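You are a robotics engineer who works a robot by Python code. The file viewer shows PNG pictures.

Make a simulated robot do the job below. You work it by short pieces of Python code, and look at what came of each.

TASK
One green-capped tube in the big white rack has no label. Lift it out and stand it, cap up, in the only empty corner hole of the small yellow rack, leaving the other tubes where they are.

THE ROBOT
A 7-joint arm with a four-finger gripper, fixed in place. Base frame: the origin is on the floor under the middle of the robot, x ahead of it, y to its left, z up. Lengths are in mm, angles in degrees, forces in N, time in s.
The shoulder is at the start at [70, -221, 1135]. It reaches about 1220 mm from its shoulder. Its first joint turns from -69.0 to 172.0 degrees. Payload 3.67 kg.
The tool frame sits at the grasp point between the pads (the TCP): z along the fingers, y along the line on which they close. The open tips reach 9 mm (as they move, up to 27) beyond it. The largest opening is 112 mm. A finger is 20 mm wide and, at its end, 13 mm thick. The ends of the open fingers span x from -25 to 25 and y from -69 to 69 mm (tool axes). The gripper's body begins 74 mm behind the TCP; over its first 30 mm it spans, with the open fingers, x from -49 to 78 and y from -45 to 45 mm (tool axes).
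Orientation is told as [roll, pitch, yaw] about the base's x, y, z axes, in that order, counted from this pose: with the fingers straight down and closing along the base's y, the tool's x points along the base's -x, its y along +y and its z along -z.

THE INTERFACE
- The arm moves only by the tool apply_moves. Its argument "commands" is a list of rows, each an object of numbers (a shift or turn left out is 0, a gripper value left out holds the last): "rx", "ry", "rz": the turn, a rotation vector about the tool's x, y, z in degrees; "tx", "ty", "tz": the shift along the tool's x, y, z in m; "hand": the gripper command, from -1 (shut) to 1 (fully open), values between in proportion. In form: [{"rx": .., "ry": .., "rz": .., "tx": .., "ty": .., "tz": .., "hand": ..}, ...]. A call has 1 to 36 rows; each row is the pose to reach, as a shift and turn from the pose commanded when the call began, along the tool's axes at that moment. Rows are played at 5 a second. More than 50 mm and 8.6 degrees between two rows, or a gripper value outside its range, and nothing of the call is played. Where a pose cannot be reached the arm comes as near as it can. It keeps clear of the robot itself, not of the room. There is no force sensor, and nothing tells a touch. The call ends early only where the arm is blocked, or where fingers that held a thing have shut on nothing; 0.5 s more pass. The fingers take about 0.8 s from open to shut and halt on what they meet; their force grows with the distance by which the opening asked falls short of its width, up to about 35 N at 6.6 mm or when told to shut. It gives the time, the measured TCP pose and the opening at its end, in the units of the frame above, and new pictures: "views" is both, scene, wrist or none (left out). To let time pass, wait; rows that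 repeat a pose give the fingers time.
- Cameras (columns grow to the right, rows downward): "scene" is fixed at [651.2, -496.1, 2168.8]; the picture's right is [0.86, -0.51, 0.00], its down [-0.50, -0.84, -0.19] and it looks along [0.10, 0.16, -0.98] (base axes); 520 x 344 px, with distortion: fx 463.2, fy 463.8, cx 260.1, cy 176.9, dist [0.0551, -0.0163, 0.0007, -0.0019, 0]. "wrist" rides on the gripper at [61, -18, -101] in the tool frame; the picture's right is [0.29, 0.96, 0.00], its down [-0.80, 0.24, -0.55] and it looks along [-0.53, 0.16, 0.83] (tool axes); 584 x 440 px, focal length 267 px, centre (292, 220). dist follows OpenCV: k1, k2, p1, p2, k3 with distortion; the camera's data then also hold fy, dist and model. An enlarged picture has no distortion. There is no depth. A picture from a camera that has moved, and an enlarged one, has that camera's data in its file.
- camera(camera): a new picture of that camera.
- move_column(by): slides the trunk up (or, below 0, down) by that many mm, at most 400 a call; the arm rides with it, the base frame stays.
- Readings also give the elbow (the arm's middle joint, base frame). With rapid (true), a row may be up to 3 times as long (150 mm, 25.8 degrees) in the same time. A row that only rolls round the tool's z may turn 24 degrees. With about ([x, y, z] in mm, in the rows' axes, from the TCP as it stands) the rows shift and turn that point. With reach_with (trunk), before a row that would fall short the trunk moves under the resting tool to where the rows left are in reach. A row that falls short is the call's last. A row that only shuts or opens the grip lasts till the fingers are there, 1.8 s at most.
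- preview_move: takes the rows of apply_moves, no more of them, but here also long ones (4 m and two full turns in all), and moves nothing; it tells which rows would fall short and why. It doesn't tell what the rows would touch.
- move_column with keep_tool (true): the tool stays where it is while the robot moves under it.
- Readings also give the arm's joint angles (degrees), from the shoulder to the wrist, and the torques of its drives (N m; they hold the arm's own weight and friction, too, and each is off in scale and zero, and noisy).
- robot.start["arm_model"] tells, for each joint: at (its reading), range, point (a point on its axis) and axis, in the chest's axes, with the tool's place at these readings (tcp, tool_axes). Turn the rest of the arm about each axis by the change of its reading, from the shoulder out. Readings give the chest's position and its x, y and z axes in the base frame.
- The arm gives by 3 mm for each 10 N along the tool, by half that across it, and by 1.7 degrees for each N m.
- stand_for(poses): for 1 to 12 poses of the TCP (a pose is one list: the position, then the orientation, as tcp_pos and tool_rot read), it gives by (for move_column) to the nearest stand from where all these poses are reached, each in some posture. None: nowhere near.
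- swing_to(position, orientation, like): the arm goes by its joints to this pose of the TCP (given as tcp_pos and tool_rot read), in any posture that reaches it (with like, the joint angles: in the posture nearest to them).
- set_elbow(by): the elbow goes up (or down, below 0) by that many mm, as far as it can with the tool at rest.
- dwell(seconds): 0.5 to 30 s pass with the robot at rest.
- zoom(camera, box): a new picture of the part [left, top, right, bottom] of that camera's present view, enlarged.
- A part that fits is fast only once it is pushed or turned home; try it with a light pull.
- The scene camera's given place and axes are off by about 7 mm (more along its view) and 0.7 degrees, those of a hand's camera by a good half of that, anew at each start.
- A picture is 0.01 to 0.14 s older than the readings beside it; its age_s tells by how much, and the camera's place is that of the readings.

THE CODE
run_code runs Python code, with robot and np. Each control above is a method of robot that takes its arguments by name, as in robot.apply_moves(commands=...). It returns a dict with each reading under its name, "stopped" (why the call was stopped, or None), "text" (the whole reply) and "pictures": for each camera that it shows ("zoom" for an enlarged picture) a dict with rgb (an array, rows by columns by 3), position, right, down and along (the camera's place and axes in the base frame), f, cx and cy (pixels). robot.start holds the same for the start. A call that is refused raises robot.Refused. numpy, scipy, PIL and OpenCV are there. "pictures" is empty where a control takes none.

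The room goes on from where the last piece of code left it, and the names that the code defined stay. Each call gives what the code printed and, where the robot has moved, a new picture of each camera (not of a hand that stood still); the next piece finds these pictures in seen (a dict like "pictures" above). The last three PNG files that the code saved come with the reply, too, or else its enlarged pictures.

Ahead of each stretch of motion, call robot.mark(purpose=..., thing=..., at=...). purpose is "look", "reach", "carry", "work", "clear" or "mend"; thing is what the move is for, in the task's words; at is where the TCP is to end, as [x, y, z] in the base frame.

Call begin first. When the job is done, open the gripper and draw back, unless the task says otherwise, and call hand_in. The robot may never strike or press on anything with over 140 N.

Request:
begin()

```text
The code runs in /workdir/runs/start0.
time: 0.0
tcp_pos: [644.3, -600.2, 1168.4]
tool_rot: [0.0, 0.0, 0.0]
width: 111.9
joint angles: [161.9, 18.4, -25.8, 94.4, -8.8, -61.3, -26.2]
joint torques: [28.42, -19.59, 2.57, -16.05, 0.16, -0.16, -0.04]
elbow: [253.6, -403.1, 1588.8]
trunk travel left (down, up): [-583.0, 257.0]
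chest position: [0.9, 0.2, 1135.5]
chest axes: [[1.0, -0.0002, -0.0002], [0.0002, 1.0, 0.0005], [0.0002, -0.0005, 1.0]]
at 0 s; pictures: scene, wrist
```

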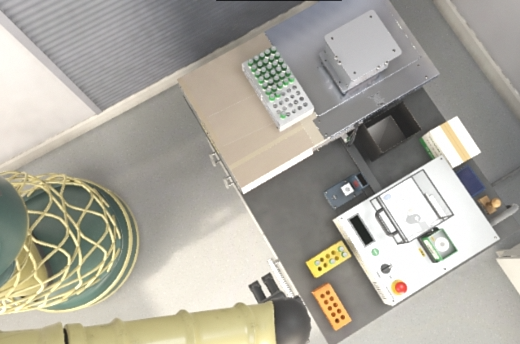

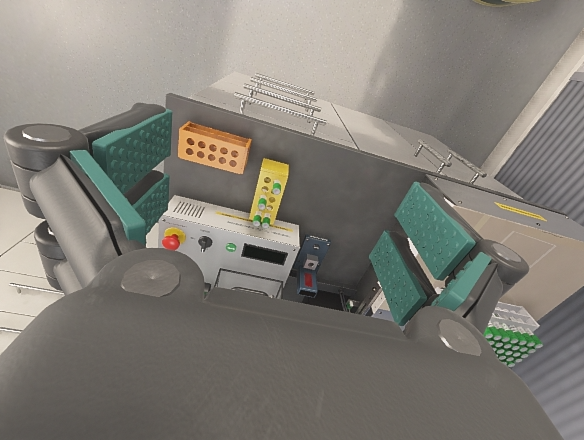

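```python
import json
from PIL import Image
print(robot.start.keys())
print(robot.start['text'])
print(robot.start['arm_model'])
for k,p in robot.start['pictures'].items():
    print(k,{a:b for a,b in p.items() if a!='rgb'})
z1=robot.zoom(camera='scene',box=[230,35,330,135])
z2=robot.zoom(camera='scene',box=[295,225,365,295])
z3=robot.zoom(camera='wrist',box=[220,145,320,240])
for z in (z1,z2,z3):
    print({a:b for a,b in z['pictures']['zoom'].items() if a!='rgb'}, z['pictures']['zoom']['rgb'].shape)
```

```text
dict_keys(['stopped', 'text', 'time', 'tcp_pos', 'tool_rot', 'width', 'joint angles', 'joint torques', 'elbow', 'trunk travel left (down, up)', 'chest position', 'chest axes', 'pictures', 'arm_model'])
time: 0.0
tcp_pos: [644.3, -600.2, 1168.4]
tool_rot: [0.0, 0.0, 0.0]
width: 111.9
joint angles: [161.9, 18.4, -25.8, 94.4, -8.8, -61.3, -26.2]
joint torques: [28.42, -19.59, 2.57, -16.05, 0.16, -0.16, -0.04]
elbow: [253.6, -403.1, 1588.8]
trunk travel left (down, up): [-583.0, 257.0]
chest position: [0.9, 0.2, 1135.5]
chest axes: [[1.0, -0.0002, -0.0002], [0.0002, 1.0, 0.0005], [0.0002, -0.0005, 1.0]]
{'at': [161.85, 18.43, -25.81, 94.43, -8.84, -61.34, -26.18], 'range': [[-66.0, 170.0], [-23.0, 147.0], [-147.0, 147.0], [2.0, 144.0], [-164.0, 164.0], [-115.0, 115.0], [-172.0, 172.0]], 'point': [[69.8, -135.6, 0.2], [69.8, -220.9, 0.2], [115.9, -270.1, 140.9], [253.1, -400.2, 454.1], [387.1, -472.4, 412.2], [644.1, -598.9, 255.7], [644.1, -598.9, 200.7]], 'axis': [[0.0, -1.0, 0.0005], [0.9503, -0.0002, -0.3113], [0.2953, -0.3157, 0.9017], [0.5024, 0.8541, 0.1345], [0.7874, -0.3876, -0.4793], [-0.4415, -0.8972, 0.0003], [0.0002, -0.0005, -1.0]], 'slides': [False, False, False, False, False, False, False], 'tcp': [644.2, -599.0, 34.2], 'tool_axes': [[-1.0, 0.0003, -0.0002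], [0.0003, 1.0, -0.0005], [0.0002, -0.0005, -1.0]]}
scene {'position': array([ 651.2, -496.1, 2168.8]), 'right': array([ 0.8586, -0.5127,  0.    ]), 'down': array([-0.5032, -0.8427, -0.1915]), 'along': array([ 0.0982,  0.1644, -0.9815]), 'f': 463.2, 'cx': 260.1, 'cy': 176.9, 'fy': 463.8, 'dist': array([ 0.0551, -0.0163,  0.0007, -0.0019,  0.    ]), 'model': 'radial', 'age_s': 0.062}
wrist {'position': array([ 581.5, -618.6, 1269. ]), 'right': array([-2.896e-01,  9.572e-01,  7.000e-04]), 'down': array([0.7972, 0.2408, 0.5536]), 'along': array([ 0.5296,  0.1609, -0.8328]), 'f': 267.0, 'cx': 292.0, 'cy': 220.0, 'age_s': 0.046}
{'position': array([ 651.2, -496.1, 2168.8]), 'right': array([ 0.8586, -0.5127,  0.    ]), 'down': array([-0.5032, -0.8427, -0.1915]), 'along': array([ 0.0982,  0.1644, -0.9815]), 'f': 1617.5, 'cx': 190.3, 'cy': 492.5, 'age_s': 0.062} (347, 520, 3)
{'position': array([ 651.2, -496.1, 2168.8]), 'right': array([ 0.8586, -0.5127,  0.    ]), 'down': array([-0.5032, -0.8427, -0.1915]), 'along': array([ 0.0982,  0.1644, -0.9815]), 'f': 2308.3, 'cx': -87.8, 'cy': -238.8, 'age_s': 0.062} (347, 520, 3)
{'position': array([ 581.5, -618.6, 1269. ]), 'right': array([-2.896e-01,  9.572e-01,  7.000e-04]), 'down': array([0.7972, 0.2408, 0.5536]), 'along': array([ 0.5296,  0.1609, -0.8328]), 'f': 1236.8, 'cx': 393.9, 'cy': 347.4, 'age_s': 0.046} (440, 584, 3)
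at 0 s; pictures: 002_zoom.png, 003_zoom.png, 004_zoom.png
```

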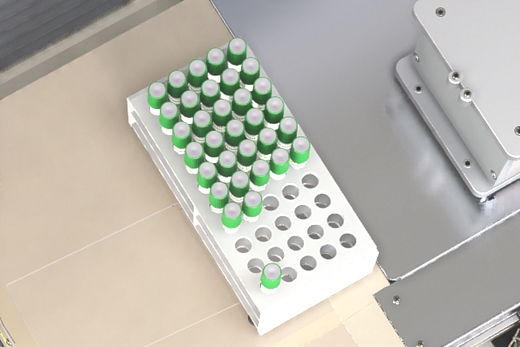

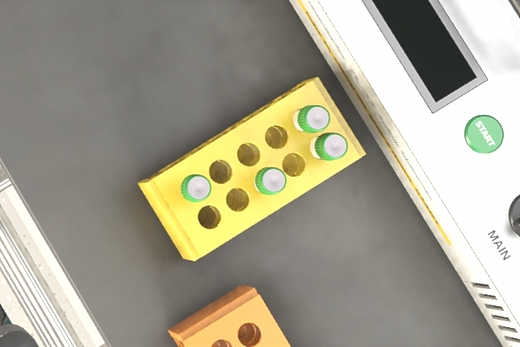

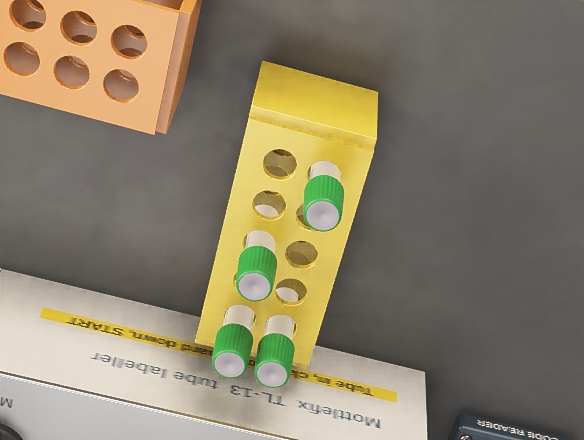

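```python
Z={}
Z['sw']=z1['pictures']['zoom'];Z['sy']=z2['pictures']['zoom'];Z['wy']=z3['pictures']['zoom']
z4=robot.zoom(camera='scene',box=[252,85,312,125]);Z['sw2']=z4['pictures']['zoom']
z5=robot.zoom(camera='scene',box=[235,45,310,100]);Z['sw3']=z5['pictures']['zoom']
z6=robot.zoom(camera='wrist',box=[470,295,560,370]);Z['ww']=z6['pictures']['zoom']
for k in ('sw2','sw3','ww'):
    im=Image.fromarray(Z[k]['rgb']); im.resize((im.width*2,im.height*2),Image.LANCZOS).save(k+'.png')
    print({a:b for a,b in Z[k].items() if a!='rgb'})
```

```text
{'position': array([ 651.2, -496.1, 2168.8]), 'right': array([ 0.8586, -0.5127,  0.    ]), 'down': array([-0.5032, -0.8427, -0.1915]), 'along': array([ 0.0982,  0.1644, -0.9815]), 'f': 4015.2, 'cx': 70.3, 'cy': 794.9, 'age_s': 0.062}
{'position': array([ 651.2, -496.1, 2168.8]), 'right': array([ 0.8586, -0.5127,  0.    ]), 'down': array([-0.5032, -0.8427, -0.1915]), 'along': array([ 0.0982,  0.1644, -0.9815]), 'f': 2943.7, 'cx': 180.9, 'cy': 834.1, 'age_s': 0.062}
{'position': array([ 581.5, -618.6, 1269. ]), 'right': array([-2.896e-01,  9.572e-01,  7.000e-04]), 'down': array([0.7972, 0.2408, 0.5536]), 'along': array([ 0.5296,  0.1609, -0.8328]), 'f': 1566.6, 'cx': -1016.3, 'cy': -440.0, 'age_s': 0.046}
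at 0 s; pictures: sw2.png, sw3.png, ww.png
```

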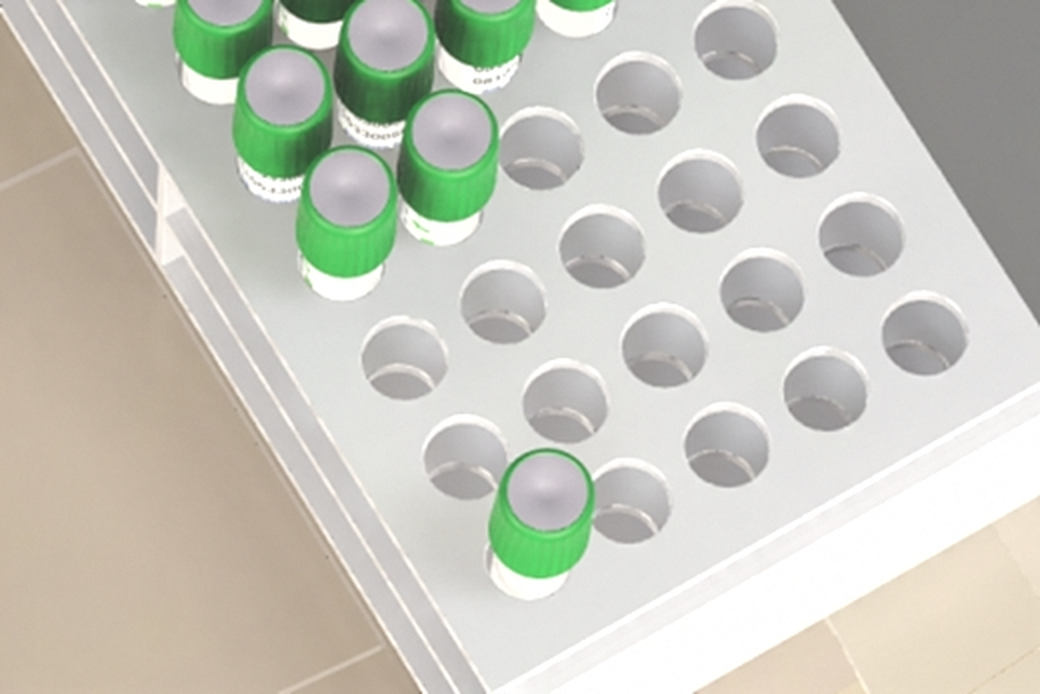

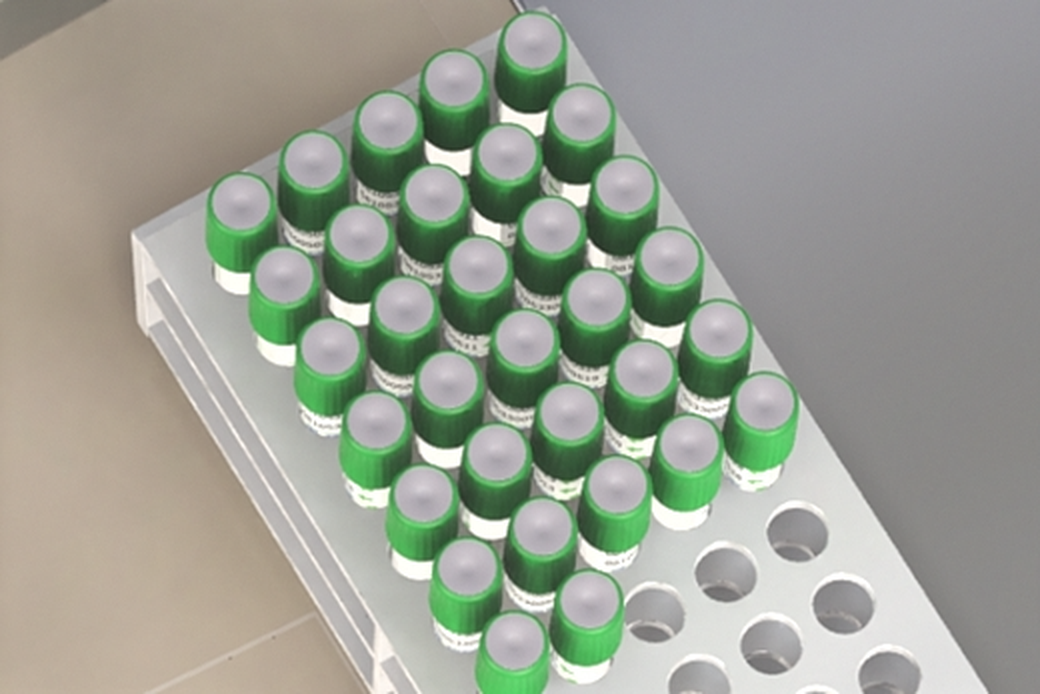

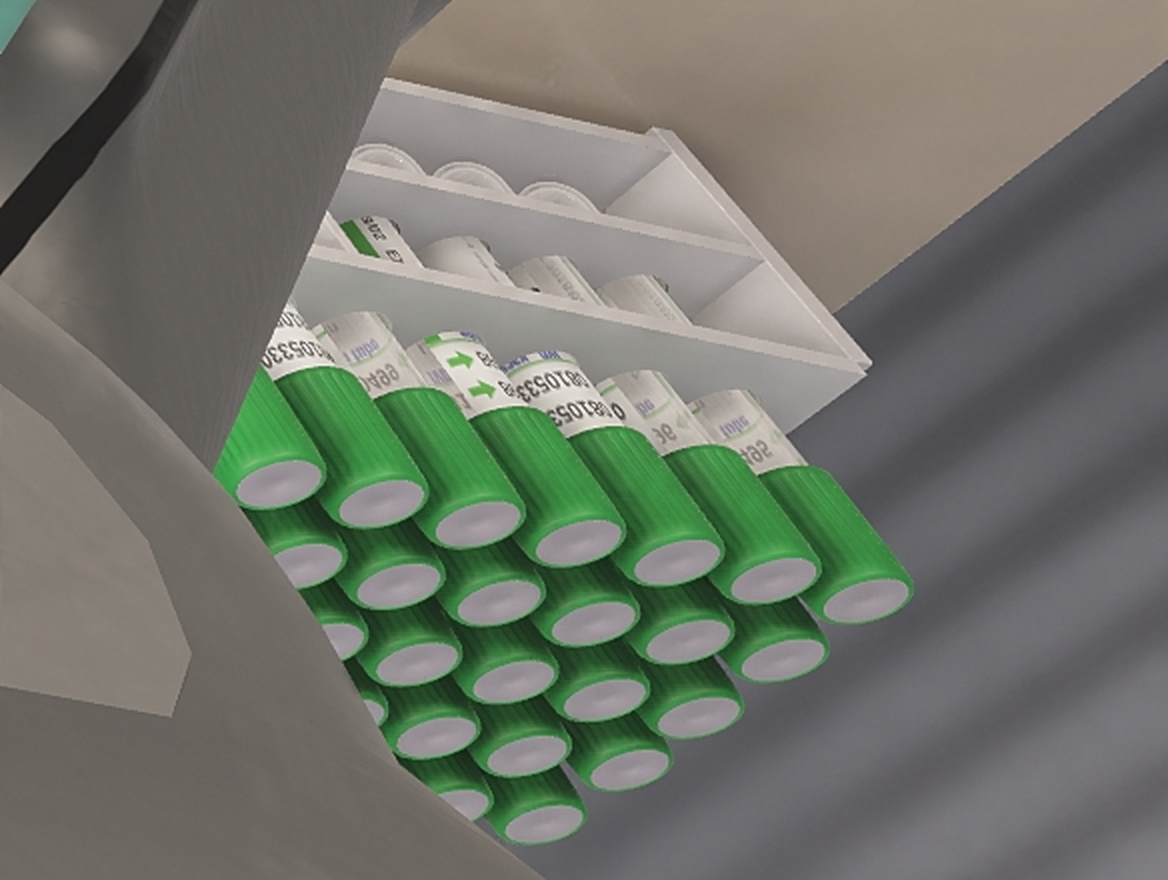

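```python
import cv2
from scipy.spatial.transform import Rotation as R
np.set_printoptions(precision=2,suppress=True)
def ray(c,u,v):
    if 'dist' in c:
        K=np.array([[c['f'],0,c['cx']],[0,c['fy'],c['cy']],[0,0,1]])
        x,y=cv2.undistortPoints(np.array([[[u,v]]],float),K,np.array(c['dist']))[0,0]
    else:
        x,y=(u-c['cx'])/c['f'],(v-c['cy'])/c['f']
    d=x*np.array(c['right'])+y*np.array(c['down'])+np.array(c['along'])
    return np.array(c['position']),d/np.linalg.norm(d)
def tri(*rs):
    A=np.zeros((3,3));b=np.zeros(3)
    for o,d in rs:
        M=np.eye(3)-np.outer(d,d);A+=M;b+=M@o
    p=np.linalg.solve(A,b)
    return p,[round(float(np.linalg.norm(np.cross(p-o,d))),2) for o,d in rs]
def onz(r,z):
    o,d=r;return o+d*(z-o[2])/d[2]
def proj(c,p):
    q=np.array(p)-c['position'];z=q@c['along']
    return np.array([c['cx']+c['f']*(q@c['right'])/z,c['cy']+c['f']*(q@c['down'])/z]).T
for n,a,b in [('A',(196,187),(323,215)),('B',(271,180),(255,285)),('C',(316,118),(272,373)),('D',(333,146),(229,363)),('hole',(209.5,217),(280,164)),('h2',(237.5,199),(269,205)),('h3',(248,154),(301,254))]:
    print(n,tri(ray(Z['sy'],*a),ray(Z['wy'],*b)))
for n,a,b in [('w0',(241,202),(866,601)),('w1',(285,276),(773,581)),('w2',(330,348),(677,562)),('w3',(376,421),(578,542)),('w4',(422,494),(478,522)),('w5',(467,567),(381,502)),('w6',(513,641),(278,482)),('r1',(313,160),(783,658))]:
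    print(n,tri(ray(Z['sw3'],a[0]/2,a[1]/2),ray(Z['ww'],b[0]/2,b[1]/2)))
```

```text
A (array([ 798.23, -573.51,  844.13]), [7.37, 7.37])
B (array([ 835.59, -591.63,  846.49]), [6.99, 6.99])
C (array([ 876.53, -575.28,  844.2 ]), [6.63, 6.63])
D (array([ 875.66, -593.47,  846.19]), [6.75, 6.75])
hole (array([ 799.04, -593.44,  810.  ]), [6.9, 6.9])
h2 (array([ 818.27, -593.21,  810.33]), [7.01, 7.01])
h3 (array([ 837.83, -574.69,  808.15]), [7.0, 7.0])
w0 (array([918.37,  -1.69, 966.24]), [2.3, 2.3])
w1 (array([917.82, -21.64, 966.45]), [2.39, 2.39])
w2 (array([917.82, -41.17, 966.45]), [2.56, 2.56])
w3 (array([917.9 , -60.85, 966.3 ]), [2.73, 2.73])
w4 (array([918.01, -80.47, 966.15]), [2.92, 2.92])
w5 (array([917.77, -99.9 , 966.28]), [3.0, 3.0])
w6 (array([ 917.82, -119.63,  966.23]), [3.3, 3.3])
r1 (array([936.96,  -1.15, 965.83]), [2.25, 2.25])
at 0 s; pictures: none, as the robot has not moved
```

```python
Z['fl']=robot.zoom(camera='wrist',box=[50,90,230,260])['pictures']['zoom']
Z['fr']=robot.zoom(camera='wrist',box=[350,165,530,335])['pictures']['zoom']
Z['sall']=robot.zoom(camera='scene',box=[170,10,520,344])['pictures']['zoom']
def save(k,s=2):
    im=Image.fromarray(Z[k]['rgb']); im.resize((im.width*s,im.height*s),Image.LANCZOS).save(k+'.png')
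for k in('fl','fr','sall'): save(k)
print(onz(ray(Z['sw2'],547/2,490/2),966))
```

```text
[ 916.33 -176.45  966.  ]
at 0 s; pictures: fl.png, fr.png, sall.png
```

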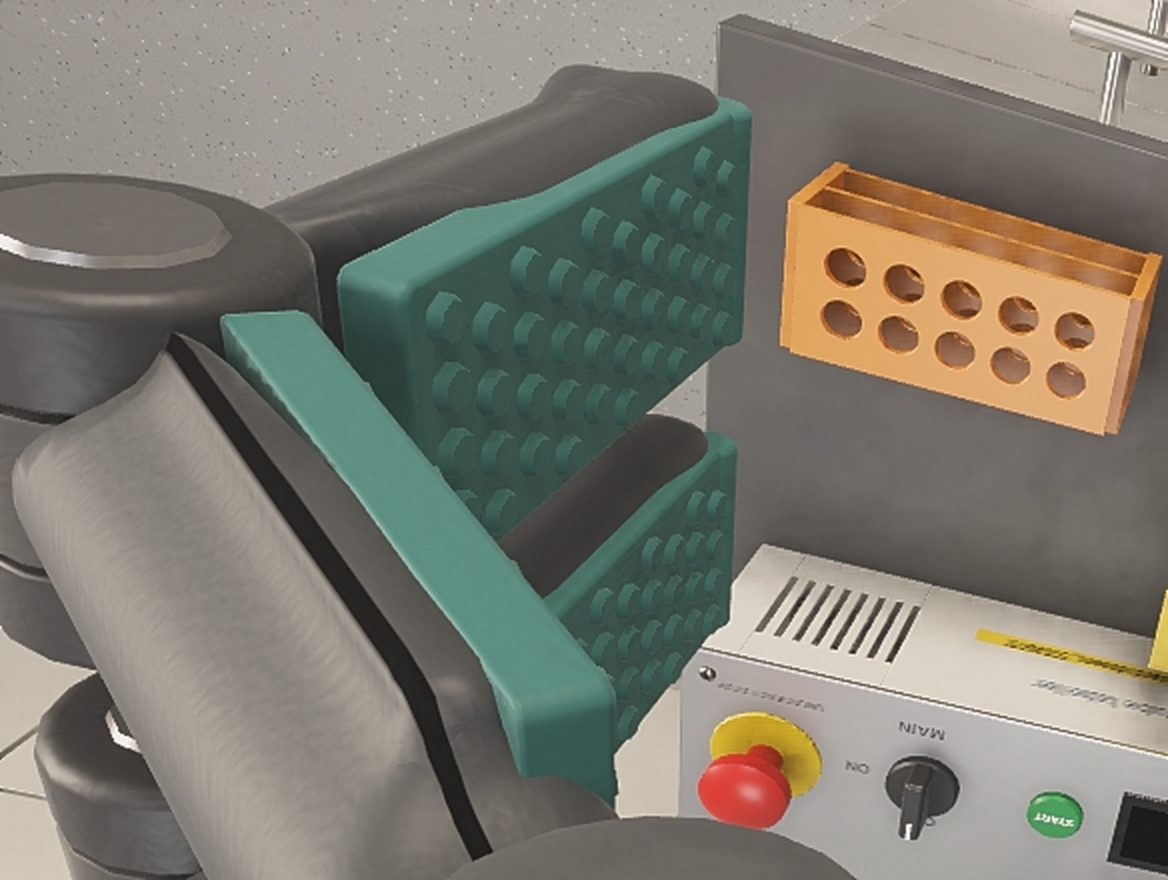

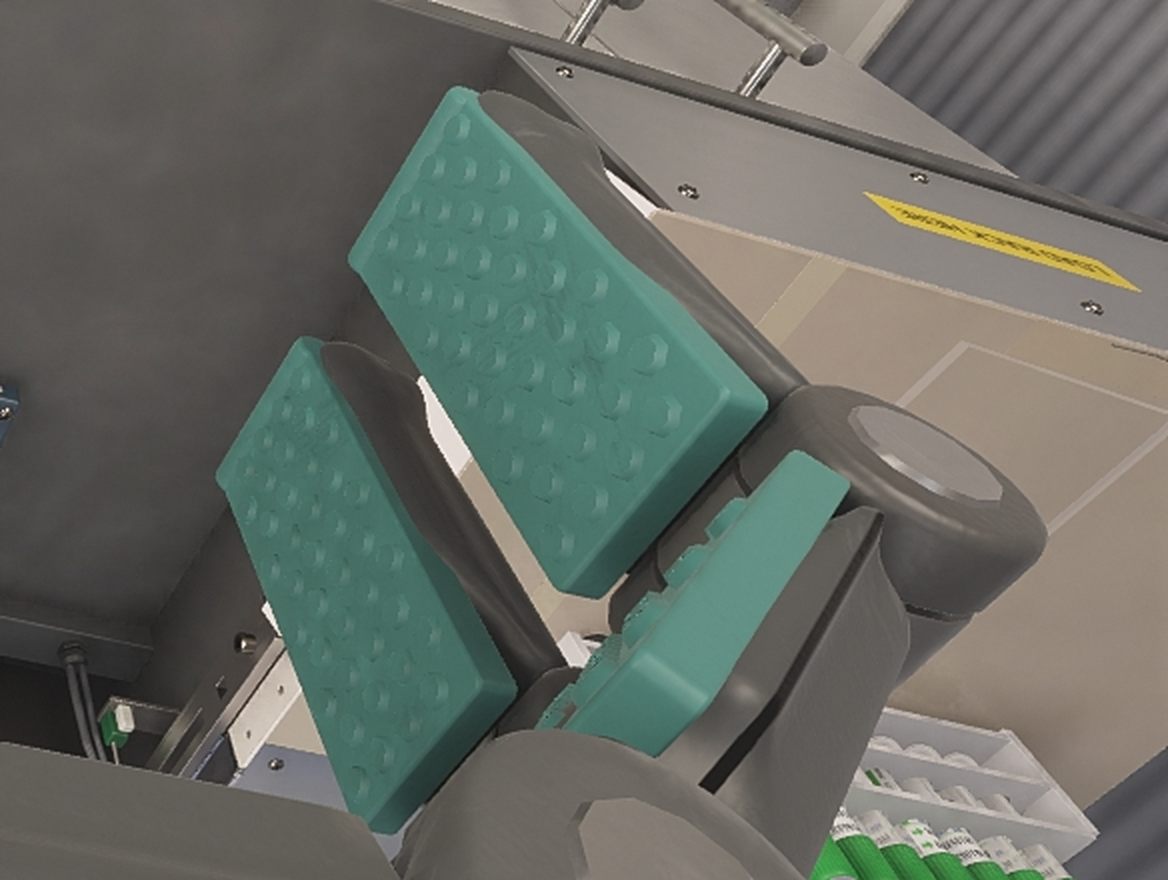

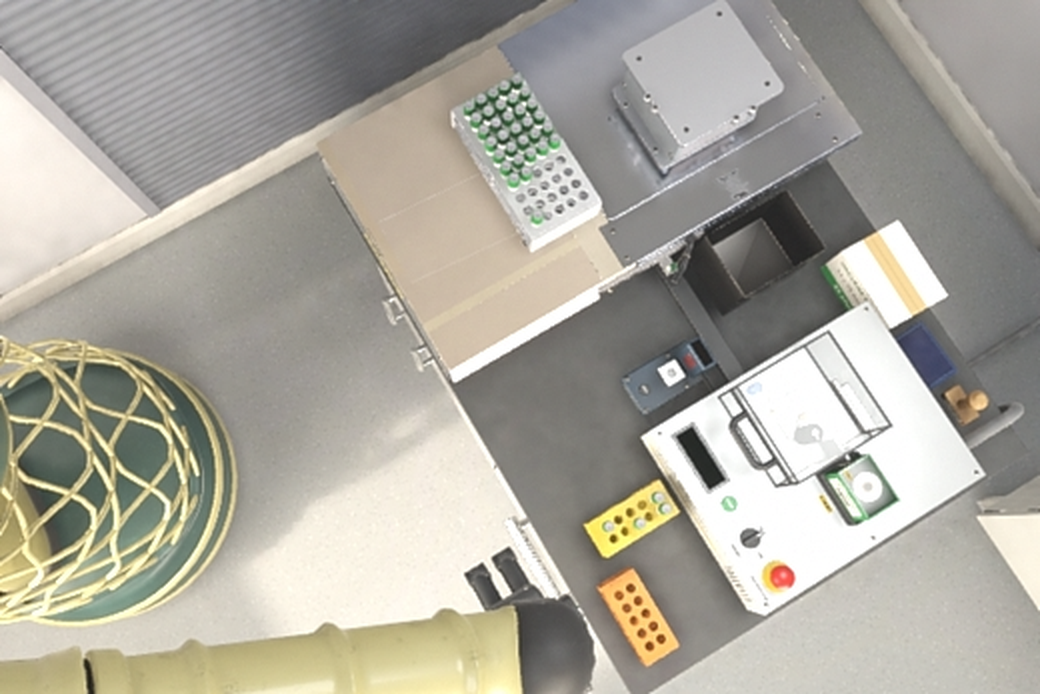

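```python
R0=np.diag([-1.,1,-1])
def Rt(rpy): return R.from_euler('xyz',rpy,degrees=True).as_matrix()@R0
def totool(c,pos,rot):
    M=Rt(rot);d=dict(c)
    d['position']=M.T@(np.array(c['position'])-np.array(pos))
    for k in('right','down','along'): d[k]=M.T@np.array(c[k])
    return d
st=robot.start
cl=totool(Z['fl'],st['tcp_pos'],st['tool_rot']);cr=totool(Z['fr'],st['tcp_pos'],st['tool_rot'])
print({k:np.round(cl[k],4).tolist() for k in('position','right','down','along')})
def ony(r,y):
    o,d=r;return o+d*(y-o[1])/d[1]
for n,p in [('tip+25',(750,112)),('tip+5',(741,342)),('tip-5',(737,445)),('tip-25',(729,622)),('base+25',(412,290))]:
    print('L',n,ony(ray(cl,p[0]/2,p[1]/2),-56))
for n,p in [('tip+25',(452,90)),('tip+5',(348,262)),('tip-5',(299,340)),('tip-25',(216,477)),('base+25',(728,402)),('base+5',(556,590)),('base-5',(482,688)),('base-25',(362,828))]:
    print('R',n,ony(ray(cr,p[0]/2,p[1]/2),56))
# sizes
def size(c,px,p): return px*((np.array(p)-c['position'])@c['along'])/c['f']
print('cap top',size(Z['sw2'],92/2,[917,-178,966]),'cap bot',size(Z['sw2'],100/2,[917,-178,945]),'hole',size(Z['sw2'],88/2,[917,-178,930]),'tube',size(Z['sw2'],76/2,[917,-178,935]))
print('yellow hole',size(Z['wy'],34,[799,-593,810]),size(Z['sy'],24,[799,-593,810]))
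```

```text
{'position': [62.8, -18.4, -100.6], 'right': [0.2896, 0.9572, -0.0007], 'down': [-0.7972, 0.2408, -0.5536], 'along': [-0.5296, 0.1609, 0.8328]}
L tip+25 [ 28.33 -56.     7.87]
L tip+5 [  9.63 -56.     8.49]
L tip-5 [ -0.04 -56.     8.82]
L tip-25 [-18.82 -56.     9.17]
L base+25 [ 29.17 -56.   -35.48]
R tip+25 [25.42 56.   19.06]
R tip+5 [ 5.25 56.   18.89]
R tip-5 [-5.24 56.   19.11]
R tip-25 [-25.36  56.    18.99]
R base+25 [ 25.53  56.   -28.6 ]
R base+5 [  6.28  56.   -27.74]
R base-5 [ -4.27  56.   -28.36]
R base-25 [-22.96  56.   -28.24]
cap top 14.423064455070737 cap bot 15.933912382944815 hole 14.18317732616059 tube 12.202662930862726
yellow hole 13.788095213454074 13.85170870337478
at 0 s; pictures: none, as the robot has not moved
```

```python
from scipy.spatial.transform import Slerp
cmd={'p':np.array(st['tcp_pos'],float),'R':Rt(st['tool_rot']),'w':112.0}
log=[]
def hand(w): return float(np.clip(w/56-1,-1,1))
def bez(P,t):
    P=[np.array(p,float) for p in P]
    while len(P)>1: P=[a*(1-t)+b*t for a,b in zip(P[:-1],P[1:])]
    return P[0]
def plan(p,rot=None,w=None,via=(),step=42,n=None,rspan=(0,1)):
    R1=cmd['R'] if rot is None else (Rt(rot) if np.ndim(rot)==1 else rot)
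    w1=cmd['w'] if w is None else w
    P=[cmd['p'],*via,p];ts=np.linspace(0,1,400);pts=np.array([bez(P,t) for t in ts])
    s=np.r_[0,np.cumsum(np.linalg.norm(np.diff(pts,axis=0),axis=1))];L=s[-1]
    rv=R.from_matrix(cmd['R'].T@R1).as_rotvec(degrees=True)
    if n is None: n=int(max(2,np.ceil(1.57*L/step),np.ceil(1.57*np.linalg.norm(rv)/(rspan[1]-rspan[0])/8)))
    rows=[];W=[]
    for i in range(1,n+1):
        u=0.5-0.5*np.cos(np.pi*i/n)
        q=np.array([np.interp(u*L,s,pts[:,k]) for k in range(3)]);W.append(q)
        t=cmd['R'].T@(q-cmd['p'])/1000
        r=rv*np.clip((u-rspan[0])/(rspan[1]-rspan[0]),0,1)
        row=dict(rx=float(r[0]),ry=float(r[1]),rz=float(r[2]),tx=float(t[0]),ty=float(t[1]),tz=float(t[2]))
        if w is not None: row['hand']=hand(cmd['w']+(w1-cmd['w'])*i/n)
        rows.append(row)
    return rows,dict(p=np.array(p,float),R=R1,w=w1),np.array(W)
def play(pl,views='none'):
    global last
    rows,new,_=pl
    r=robot.apply_moves(commands=rows) if views=='none' else robot.apply_moves(commands=rows,views=views)
    cmd.update(new);last=r;log.append((dict(cmd),r))
    print(r['text']);print('stopped',r['stopped'],'cmd',cmd['p'])
    return r
def shot(k,cam,box):
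    Z[k]=robot.zoom(camera=cam,box=[int(round(b)) for b in box])['pictures']['zoom']
    Z[k]['tcp']=last['tcp_pos'];Z[k]['rot']=last['tool_rot'];Z[k]['cmd']=dict(cmd);save(k)
pl=plan([862,-235,1080],via=[[750,-380,1150]])
print(len(pl[0]));print(robot.preview_move(commands=pl[0])['text'])
print(robot.stand_for(poses=[[934,-178,975,0,0,0],[934,-178,1060,0,0,0],[799,-610,855,0,0,-90],[799,-610,930,0,0,-90]])['text'])
```

```text
17
every row is in reach
by: 0.0
at 0 s; pictures: scene, wrist
```

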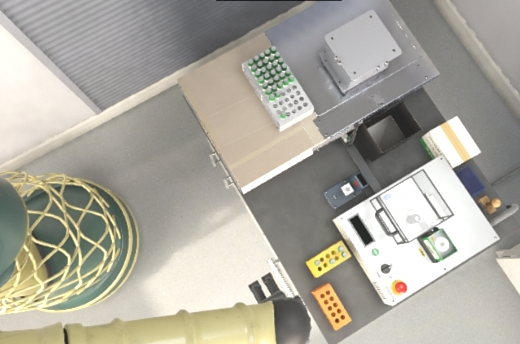

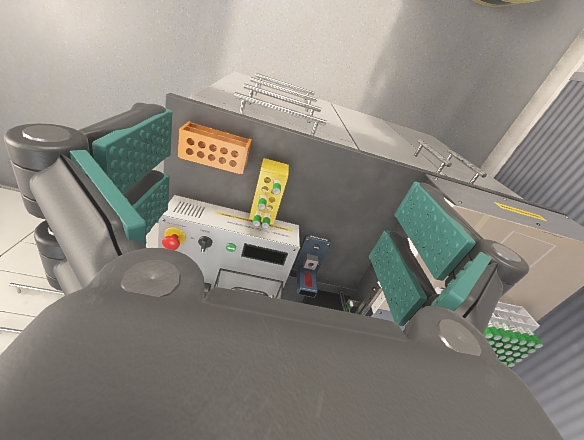

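```python
last=st
shot('wy0','wrist',[232,150,312,235])
import os; os.remove('wy0.png')
robot.mark(purpose='reach',thing='unlabelled green-capped tube',at=[862,-235,1080])
r=play(pl)
c=robot.camera(camera='wrist')['pictures']['wrist']
u,v=proj(c,[917,-178,935]);print(u,v)
shot('a1','wrist',[u-52,v-45,u+52,v+33])
shot('a2','wrist',[u-60,v-70,u+140,v+80])
```

```text
time: 3.8
tcp_pos: [862.7, -234.6, 1080.5]
tool_rot: [0.0, 0.1, 0.0]
width: 111.9
joint angles: [140.3, -2.1, -4.1, 80.7, 4.9, -59.9, -4.3]
joint torques: [46.03, 2.0, -1.3, -16.03, 0.22, -0.13, -0.13]
elbow: [429.3, -207.3, 1513.0]
joints allow a turn about the tool's z of: [80.0, -200.0]
trunk travel left (down, up): [-583.0, 257.0]
chest position: [1.0, 0.4, 1135.5]
chest axes: [[1.0, 0.0, -0.0003], [0.0, 1.0, 0.0003], [0.0003, -0.0003, 1.0]]
stopped None cmd [ 862. -235. 1080.]
327.17776181366406 197.95891379767218
at 4 s; pictures: scene, wrist, a1.png, a2.png
```

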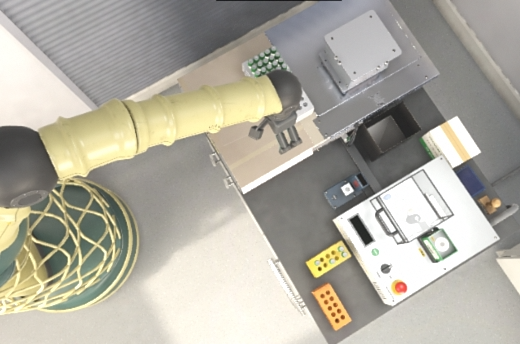

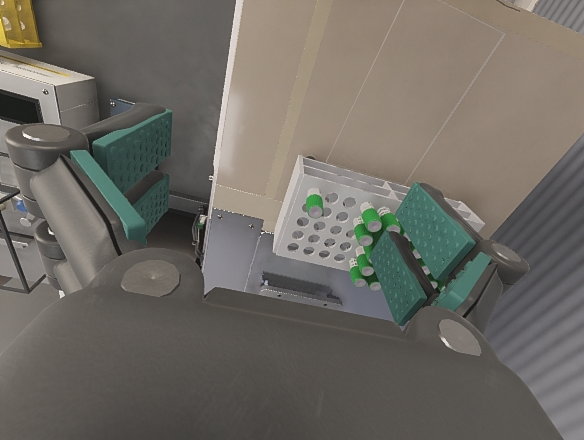

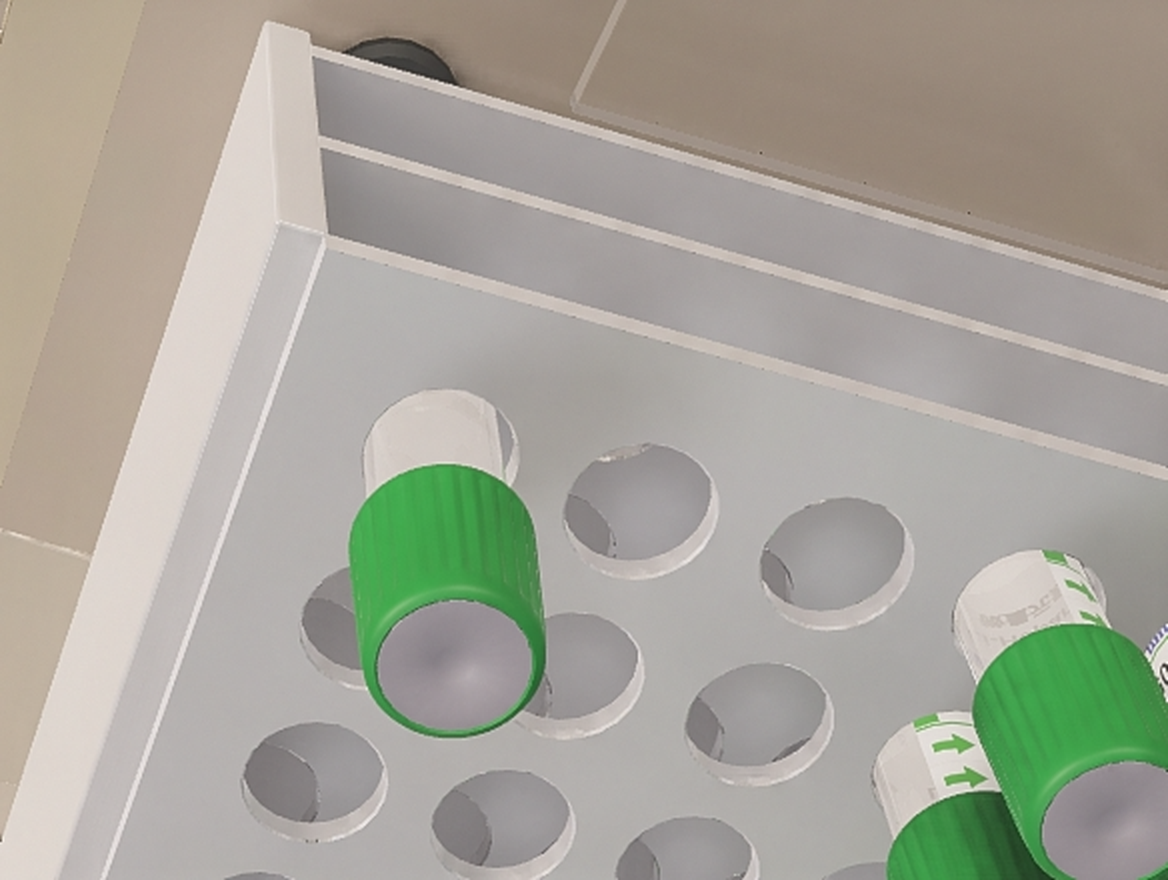

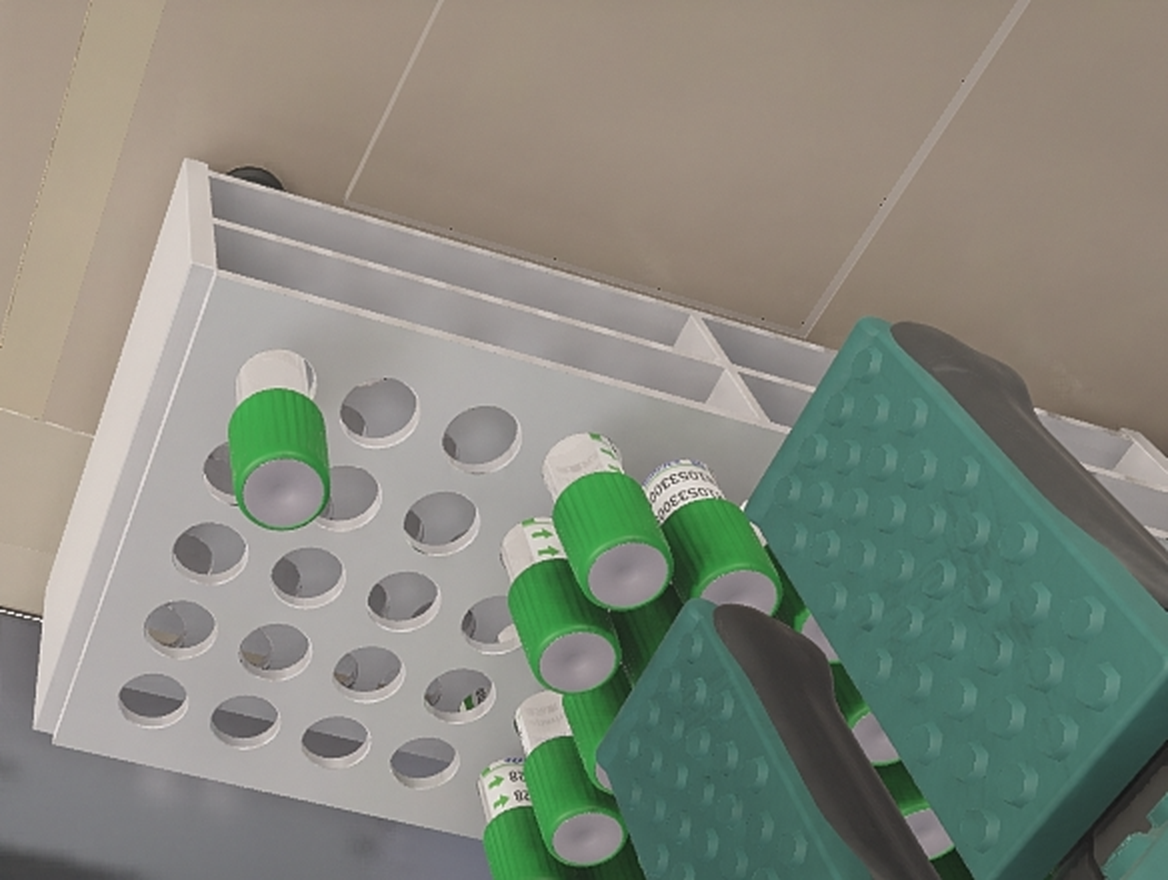

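```python
shot('a3','wrist',[0,0,98,74])
save('wy0');save('sy')
print(tri(ray(Z['sw2'],547/2,490/2),ray(Z['a1'],455/2,665/2)))
print(tri(ray(Z['sw3'],513/2,641/2),ray(Z['a2'],628/2,575/2)),tri(ray(Z['ww'],278/2,482/2),ray(Z['a2'],628/2,575/2)))
c=totool(Z['a1'],last['tcp_pos'],last['tool_rot']);print({k:np.round(c[k],4).tolist() for k in('position','right','down','along')})
print(Z['a1']['position'],Z['a1']['along'].tolist(),Z['a1']['right'].tolist())
```

```text
(array([ 913.75, -187.53,  977.14]), [7.85, 7.85])
(array([ 921.57, -119.34,  953.54]), [6.61, 6.61]) (array([ 911.32, -137.2 ,  975.77]), [1.27, 1.27])
{'position': [63.9722, -17.6, -98.5885], 'right': [0.2874, 0.9578, -0.0016], 'down': [-0.7976, 0.2384, -0.554], 'along': [-0.5303, 0.1605, 0.8326]}
[ 798.9 -252.2 1179.2] [0.5288, 0.1605, -0.8335] [-0.2874, 0.9578, 0.0021]
at 4 s; pictures: a3.png, wy0.png, sy.png
```

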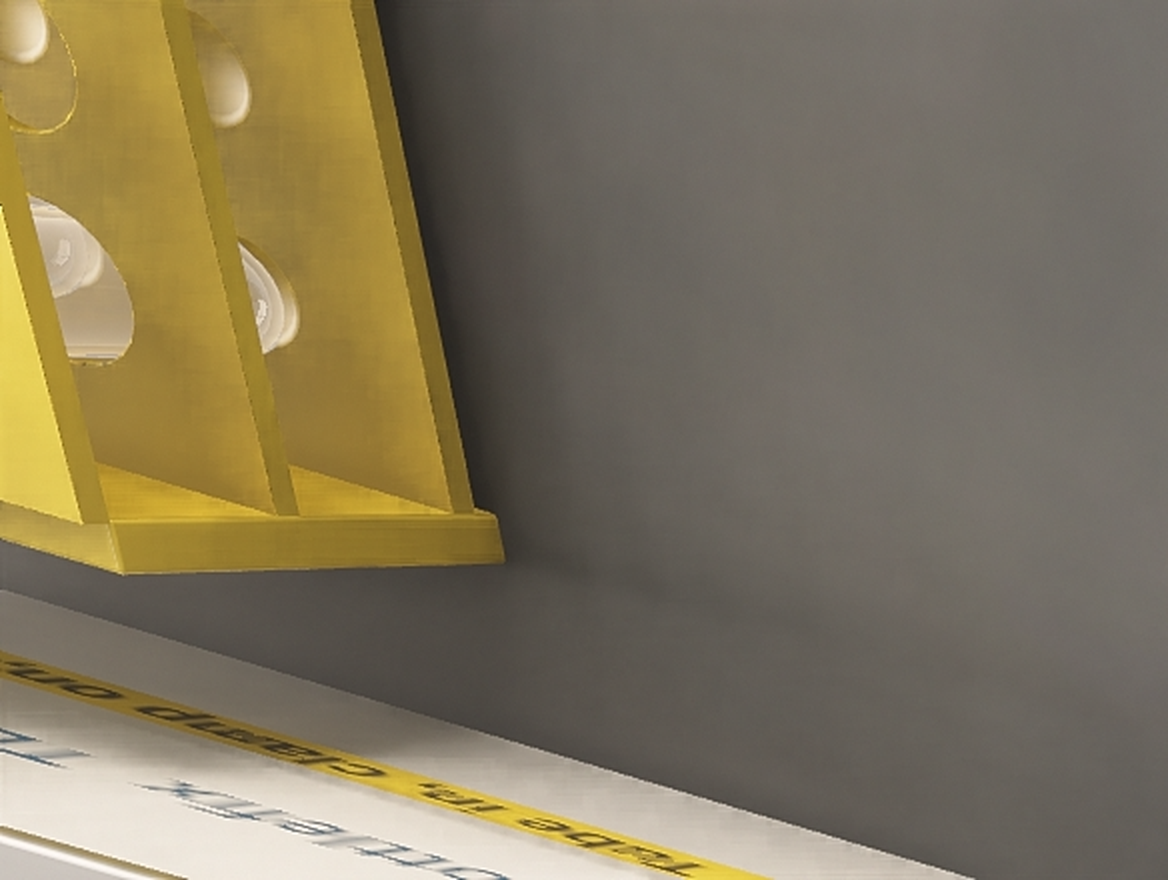

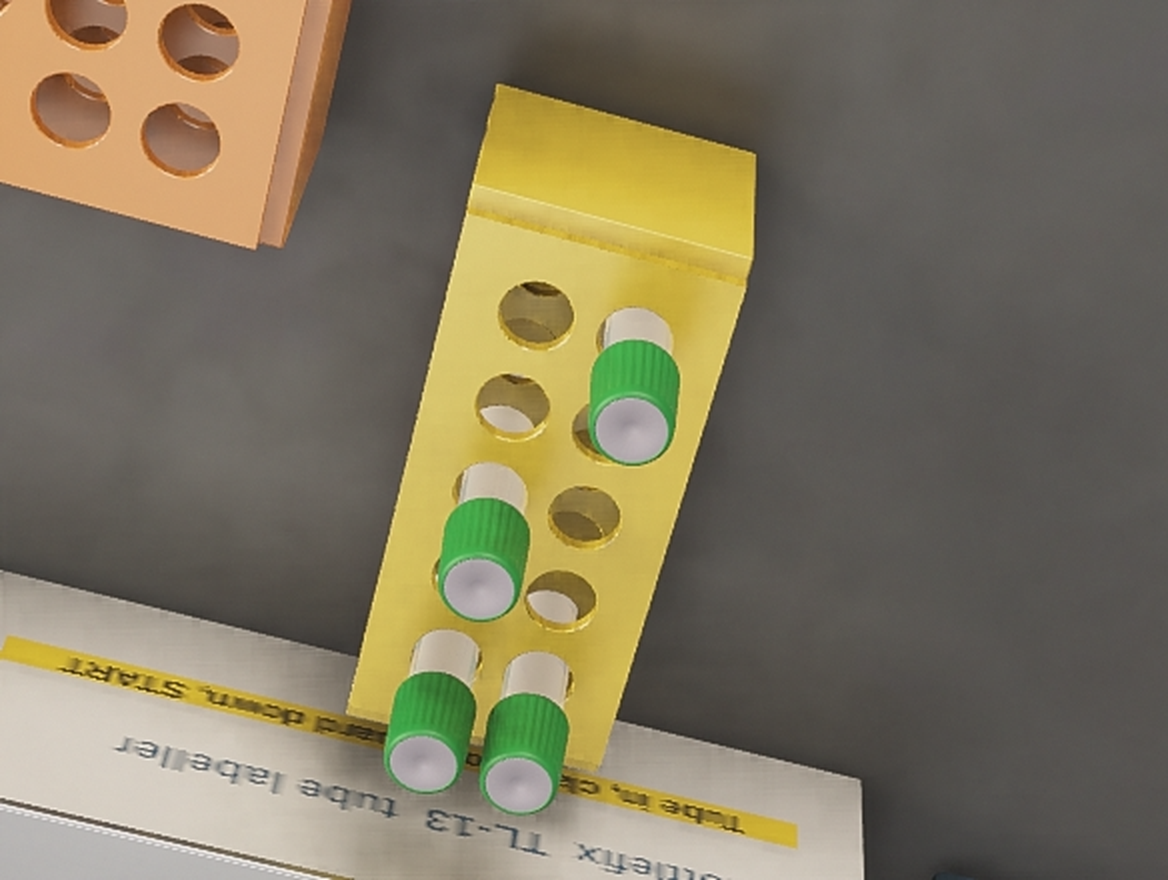

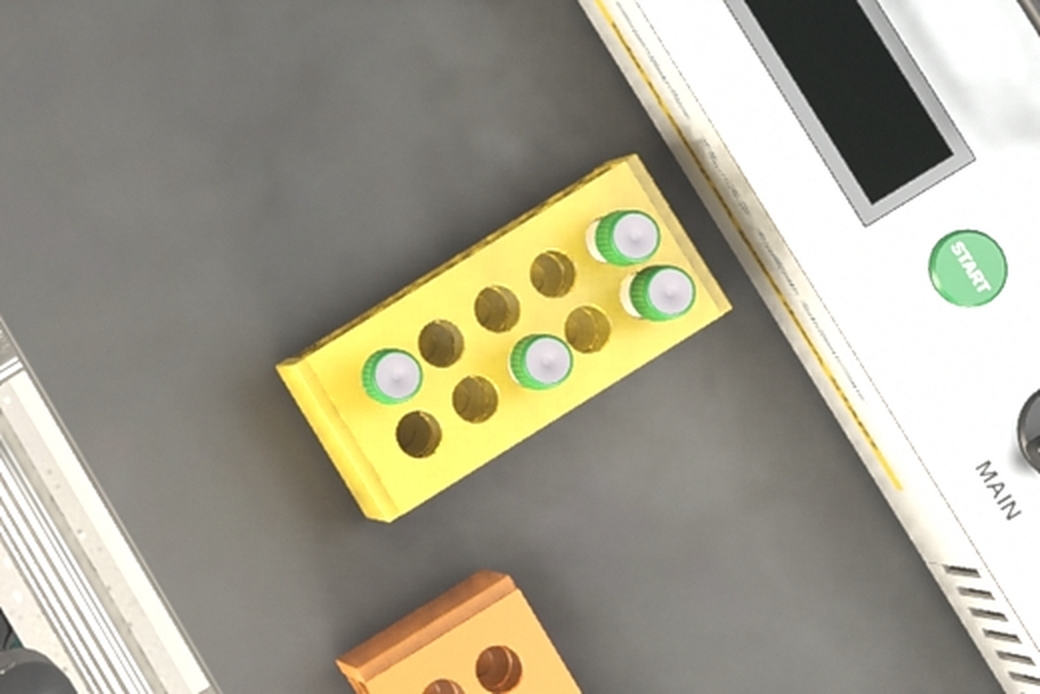

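```python
q=robot.camera(camera='wrist');print(q['text']);print(q.keys())
for k in('a1','a2','a3'):print(Z[k]['position'],Z[k]['along'].tolist())
print(seen['wrist']['position'],q['pictures']['wrist']['position'])
q=robot.preview_move(commands=[dict(tx=0)]);print(q.keys(),q['text'])
```

```text
taken
dict_keys(['stopped', 'text', 'taken', 'pictures'])
[ 798.9 -252.2 1179.2] [0.5288, 0.1605, -0.8335]
[ 798.9 -252.2 1179.2] [0.5288, 0.1605, -0.8335]
[ 798.9 -252.2 1179.2] [0.5288, 0.1605, -0.8335]
[ 798.9 -252.2 1179.2] [ 798.9 -252.2 1179.2]
dict_keys(['stopped', 'text', 'every row is in reach', 'pictures']) every row is in reach
at 4 s; pictures: scene, wrist
```

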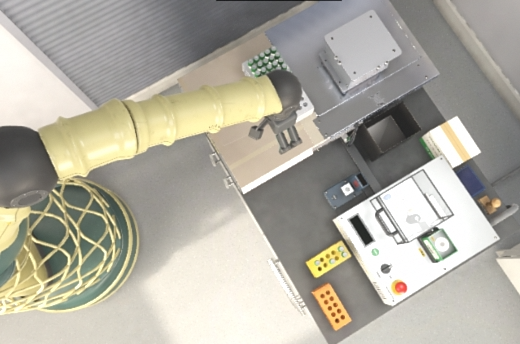

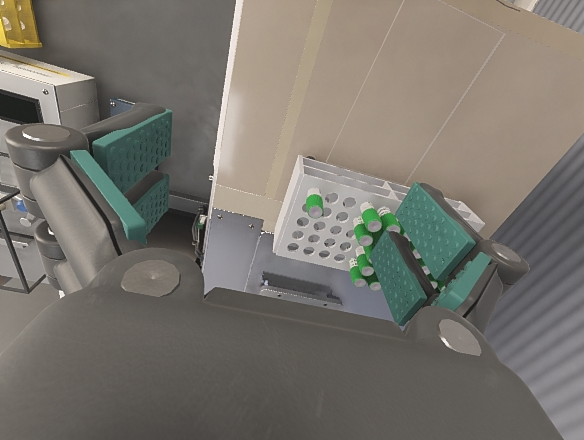

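```python
from scipy.optimize import least_squares
def axes(c): 
    M=np.array([c['right'],c['down'],c['along']]).T;U,_,V=np.linalg.svd(M);return U@V
Mc0=R.from_matrix([Rt([0,0,0]).T@axes(Z['fl']),Rt([0,0.05,0]).T@axes(Z['a1'])]).mean().as_matrix();pc0=np.array([62.6,-18,-100.])
stations=[dict(p=np.array(st['tcp_pos']),R=Rt(st['tool_rot']),cam=Z['fl']),dict(p=(np.array(last['tcp_pos'])+cmd['p'])/2,R=Rt(last['tool_rot']),cam=Z['a1'])]
stn={'wy':0,'wy0':0,'ww':0,'fl':0,'fr':0,'a1':1,'a2':1,'a3':1}
obs=[]
def add(k,d,s=1.5):
    for n,p in d.items(): obs.append((k,n,(np.array(p,float)+0.5)/2,s/2))
add('sw2',{('W',0,1):(466,457),('W',0,2):(404,358),('W',1,0):(628,501),('W',1,1):(565,401),('W',1,2):(503,302),('W',2,0):(726,444),('W',2,1):(664,345),('W',2,2):(602,246),('W',2,3):(541,148),('W',3,0):(825,388),('W',3,1):(762,290),('W',3,2):(700,191),('W',3,3):(638,93),('W',4,0):(924,333),('W',4,1):(861,234),('W',4,2):(798,136),('W',4,3):(736,39),'lone':(547,490),'w6':(349,188),'c13':(451,130)})
add('a2',{('W',0,1):(380,412),('W',0,2):(481,439),('W',1,2):(441,523),('W',2,0):(210,552),('W',2,1):(308,577),('W',2,2):(404,601),('W',3,0):(180,628),('W',3,1):(275,651),('W',3,2):(368,673),('W',3,3):(460,695),('W',4,0):(153,700),('W',4,1):(245,721),('W',4,2):(336,742),('W',4,3):(425,762),'w6':(628,575),'c13':(577,659),'c34':(587,837),'wfar':(1128,430)})
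add('a1',{'lone':(455,665),('W',0,1):(641,511),('W',0,2):(837,563),('W',1,2):(759,724),('W',2,0):(314,782)},2)
add('sw3',{'w0':(241,202),'w3':(376,421),'w6':(513,641),'r1':(313,160),'c13':(588,600),'c34':(689,445),'c49':(533,41)})
add('ww',{'w0':(866,601),'w3':(578,542),'w6':(278,482),'r1':(783,658),'c49':(542,823),'wfar':(658,128)},2)
add('sy',{('Y',0,0):(419,434),('Y',1,0):(475,399),('Y',1,1):(440,343),('Y',2,1):(497,309),('Y',3,1):(553,274),('Y',3,0):(588,329),'A':(397,375),'B':(547,360),'C':(634,236),'D':(670,292),'ycorn':(637,154)})
add('wy0',{('Y',0,0):(536,315),('Y',1,0):(513,407),('Y',2,1):(584,517),('Y',3,1):(561,601),'A':(631,429),'B':(479,588),'C':(519,783),'D':(423,762),'ycorn':(601,768)})
add('a3',{'ycorn':(122,574)},3)
fing=[('fl',(750,112),25,-1),('fl',(741,342),5,-1),('fl',(737,445),-5,-1),('fl',(729,622),-25,-1),('fr',(452,90),25,1),('fr',(348,262),5,1),('fr',(299,340),-5,1),('fr',(216,477),-25,1)]
def BA(tipsig=1.5):
    names=sorted({n for _,n,_,_ in obs if isinstance(n,str)})
    P0=[tri(*[ray(Z[k],*p) for k,m,p,_ in obs if m==n])[0] for n in names]
    ns=len(stations)
    x0=np.r_[np.zeros(12+6*ns),[914,-190,940,0,19.5,19.5],[799,-593,810,0,19.5,19.5],[9,56],np.ravel(P0)]
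    def unpack(x):
        S={};S['sc']=(Z['sy']['position']+x[:3],R.from_rotvec(x[3:6],degrees=True).as_matrix()@axes(Z['sy']))
        S['mount']=(pc0+x[6:9],R.from_rotvec(x[9:12],degrees=True).as_matrix()@Mc0)
        S['T']=[(s['p']+x[12+6*i:15+6*i],R.from_rotvec(x[15+6*i:18+6*i],degrees=True).as_matrix()@s['R']) for i,s in enumerate(stations)]
        o=12+6*ns;S['W']=x[o:o+6];S['Y']=x[o+6:o+12];S['tip']=x[o+12:o+14]
        S['P']=dict(zip(names,x[o+14:].reshape(-1,3)));return S
    def res(x):
        S=unpack(x);r=[]
        for k,n,p,s in obs:
            r+=list((proj(fix(k,S),point(n,S))-p)/s)
        for k,p,fx,sy in fing:
            r+=list((proj(fix(k,S,tool=True),[fx,sy*S['tip'][1],S['tip'][0]])-np.array(p)/2)/3)
        r+=list(x[:3]/8)+list(x[3:6]/0.7)+list(x[6:9]/4)+list(x[9:12]/0.4)
        for i,s in enumerate(stations):
            r+=list(x[12+6*i:15+6*i]/0.6)+list(x[15+6*i:18+6*i]/0.08)
        r+=[(S['tip'][0]-9)/tipsig,(S['tip'][1]-56.3)/0.7]
        return np.array(r)
    so=least_squares(res,x0,x_scale='jac');S=unpack(so.x);S['r']=so.fun
    sd=np.sqrt(np.diag(np.linalg.inv(so.jac.T@so.jac)));o=12+6*ns
    print('rms',np.sqrt(np.mean(so.fun**2)),'scene',so.x[:6],'mount',so.x[6:12],'+-',sd[6:12]);print('stations',so.x[12:o].reshape(-1,6))
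    print('W',S['W'],sd[o:o+6]);print('Y',S['Y'],sd[o+6:o+12]);print('tip',S['tip'])
    print({n:np.round(p,1).tolist() for n,p in S['P'].items()})
    print('bad',[(k,n,np.round(so.fun[2*i:2*i+2],1)) for i,(k,n,_,_) in enumerate(obs) if np.abs(so.fun[2*i:2*i+2]).max()>2])
    print('fing',so.fun[2*len(obs):2*len(obs)+2*len(fing)])
    return S
def point(n,S):
    if isinstance(n,str): return S['P'][n]
    g=S[n[0]];a=np.radians(g[3]);u,v=n[1]*g[4],n[2]*g[5]
    return g[:3]+[u*np.cos(a)-v*np.sin(a),u*np.sin(a)+v*np.cos(a),0]
def fix(k,S,tool=False):
    c=Z[k]
    if tool: p,M=S['mount']
    elif k in stn:
        tp,tR=S['T'][stn[k]];p=tp+tR@S['mount'][0];M=tR@S['mount'][1]
    else: p,M=S['sc']
    return dict(position=p,right=M[:,0],down=M[:,1],along=M[:,2],f=c['f'],cx=c['cx'],cy=c['cy'])
S=BA(10);S=BA()
```

```text
rms 0.3325223894987303 scene [ 5.62 -6.73 -7.72 -0.3  -0.08  0.34] mount [ 0.16  2.09 -2.65 -0.01 -0.52  0.28] +- [0.68 0.5  3.4  0.17 0.22 0.12]
stations [[ 0.   -0.07  0.14 -0.02 -0.03  0.01]
 [-0.03  0.11 -0.09  0.02  0.01 -0.03]]
W [ 915.98 -193.09  946.15   -0.04   18.31   19.13] [1.1  0.87 3.79 0.18 0.08 0.09]
Y [ 803.35 -598.8   819.07    0.53   19.11   18.16] [1.62 1.01 3.93 0.38 0.12 0.28]
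tip [13.52 56.4 ]
{'A': [803.0, -579.6, 852.6], 'B': [841.3, -597.4, 852.8], 'C': [880.6, -580.8, 852.6], 'D': [880.9, -598.9, 852.8], 'c13': [933.9, -136.5, 979.9], 'c34': [969.6, -118.1, 981.3], 'c49': [988.4, -22.2, 981.4], 'lone': [916.7, -194.1, 980.1], 'r1': [933.5, -21.8, 981.3], 'w0': [915.3, -22.5, 981.7], 'w3': [914.9, -80.0, 981.7], 'w6': [915.1, -137.0, 981.5], 'wfar': [899.9, -3.6, 895.4], 'ycorn': [900.4, -562.9, 813.5]}
bad []
fing [ 0.09 -0.03 -0.03  0.23 -0.07 -0.11  0.02  0.08  0.1  -0.16 -0.2   0.08
  0.14 -0.09 -0.06  0.07]
rms 0.3429946597698538 scene [ 5.38 -6.58 -4.57 -0.3  -0.1   0.34] mount [ 0.05  2.12 -6.15 -0.01 -0.53  0.28] +- [0.67 0.5  1.64 0.17 0.22 0.12]
stations [[ 0.02 -0.04  0.11 -0.02 -0.03  0.01]
 [-0.05  0.08 -0.09  0.02  0.01 -0.03]]
W [ 916.09 -193.12  949.81   -0.03   18.31   19.13] [1.1  0.87 2.16 0.18 0.08 0.09]
Y [ 803.6  -598.71  822.63    0.53   19.11   18.16] [1.6  1.01 2.5  0.38 0.12 0.28]
tip [ 9.71 56.27]
{'A': [803.3, -579.5, 856.1], 'B': [841.5, -597.3, 856.4], 'C': [880.8, -580.7, 856.2], 'D': [881.1, -598.8, 856.4], 'c13': [934.0, -136.5, 983.5], 'c34': [969.7, -118.2, 984.9], 'c49': [988.4, -22.3, 985.1], 'lone': [916.8, -194.1, 983.8], 'r1': [933.6, -21.9, 985.0], 'w0': [915.4, -22.6, 985.4], 'w3': [915.0, -80.1, 985.4], 'w6': [915.2, -137.1, 985.2], 'wfar': [900.0, -3.7, 899.1], 'ycorn': [900.6, -562.8, 817.1]}
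bad []
fing [ 0.08 -0.14 -0.05  0.23 -0.09 -0.07  0.    0.18  0.18 -0.21 -0.18  0.1
  0.13 -0.04 -0.09  0.15]
at 4 s; pictures: none, as the robot has not moved
```

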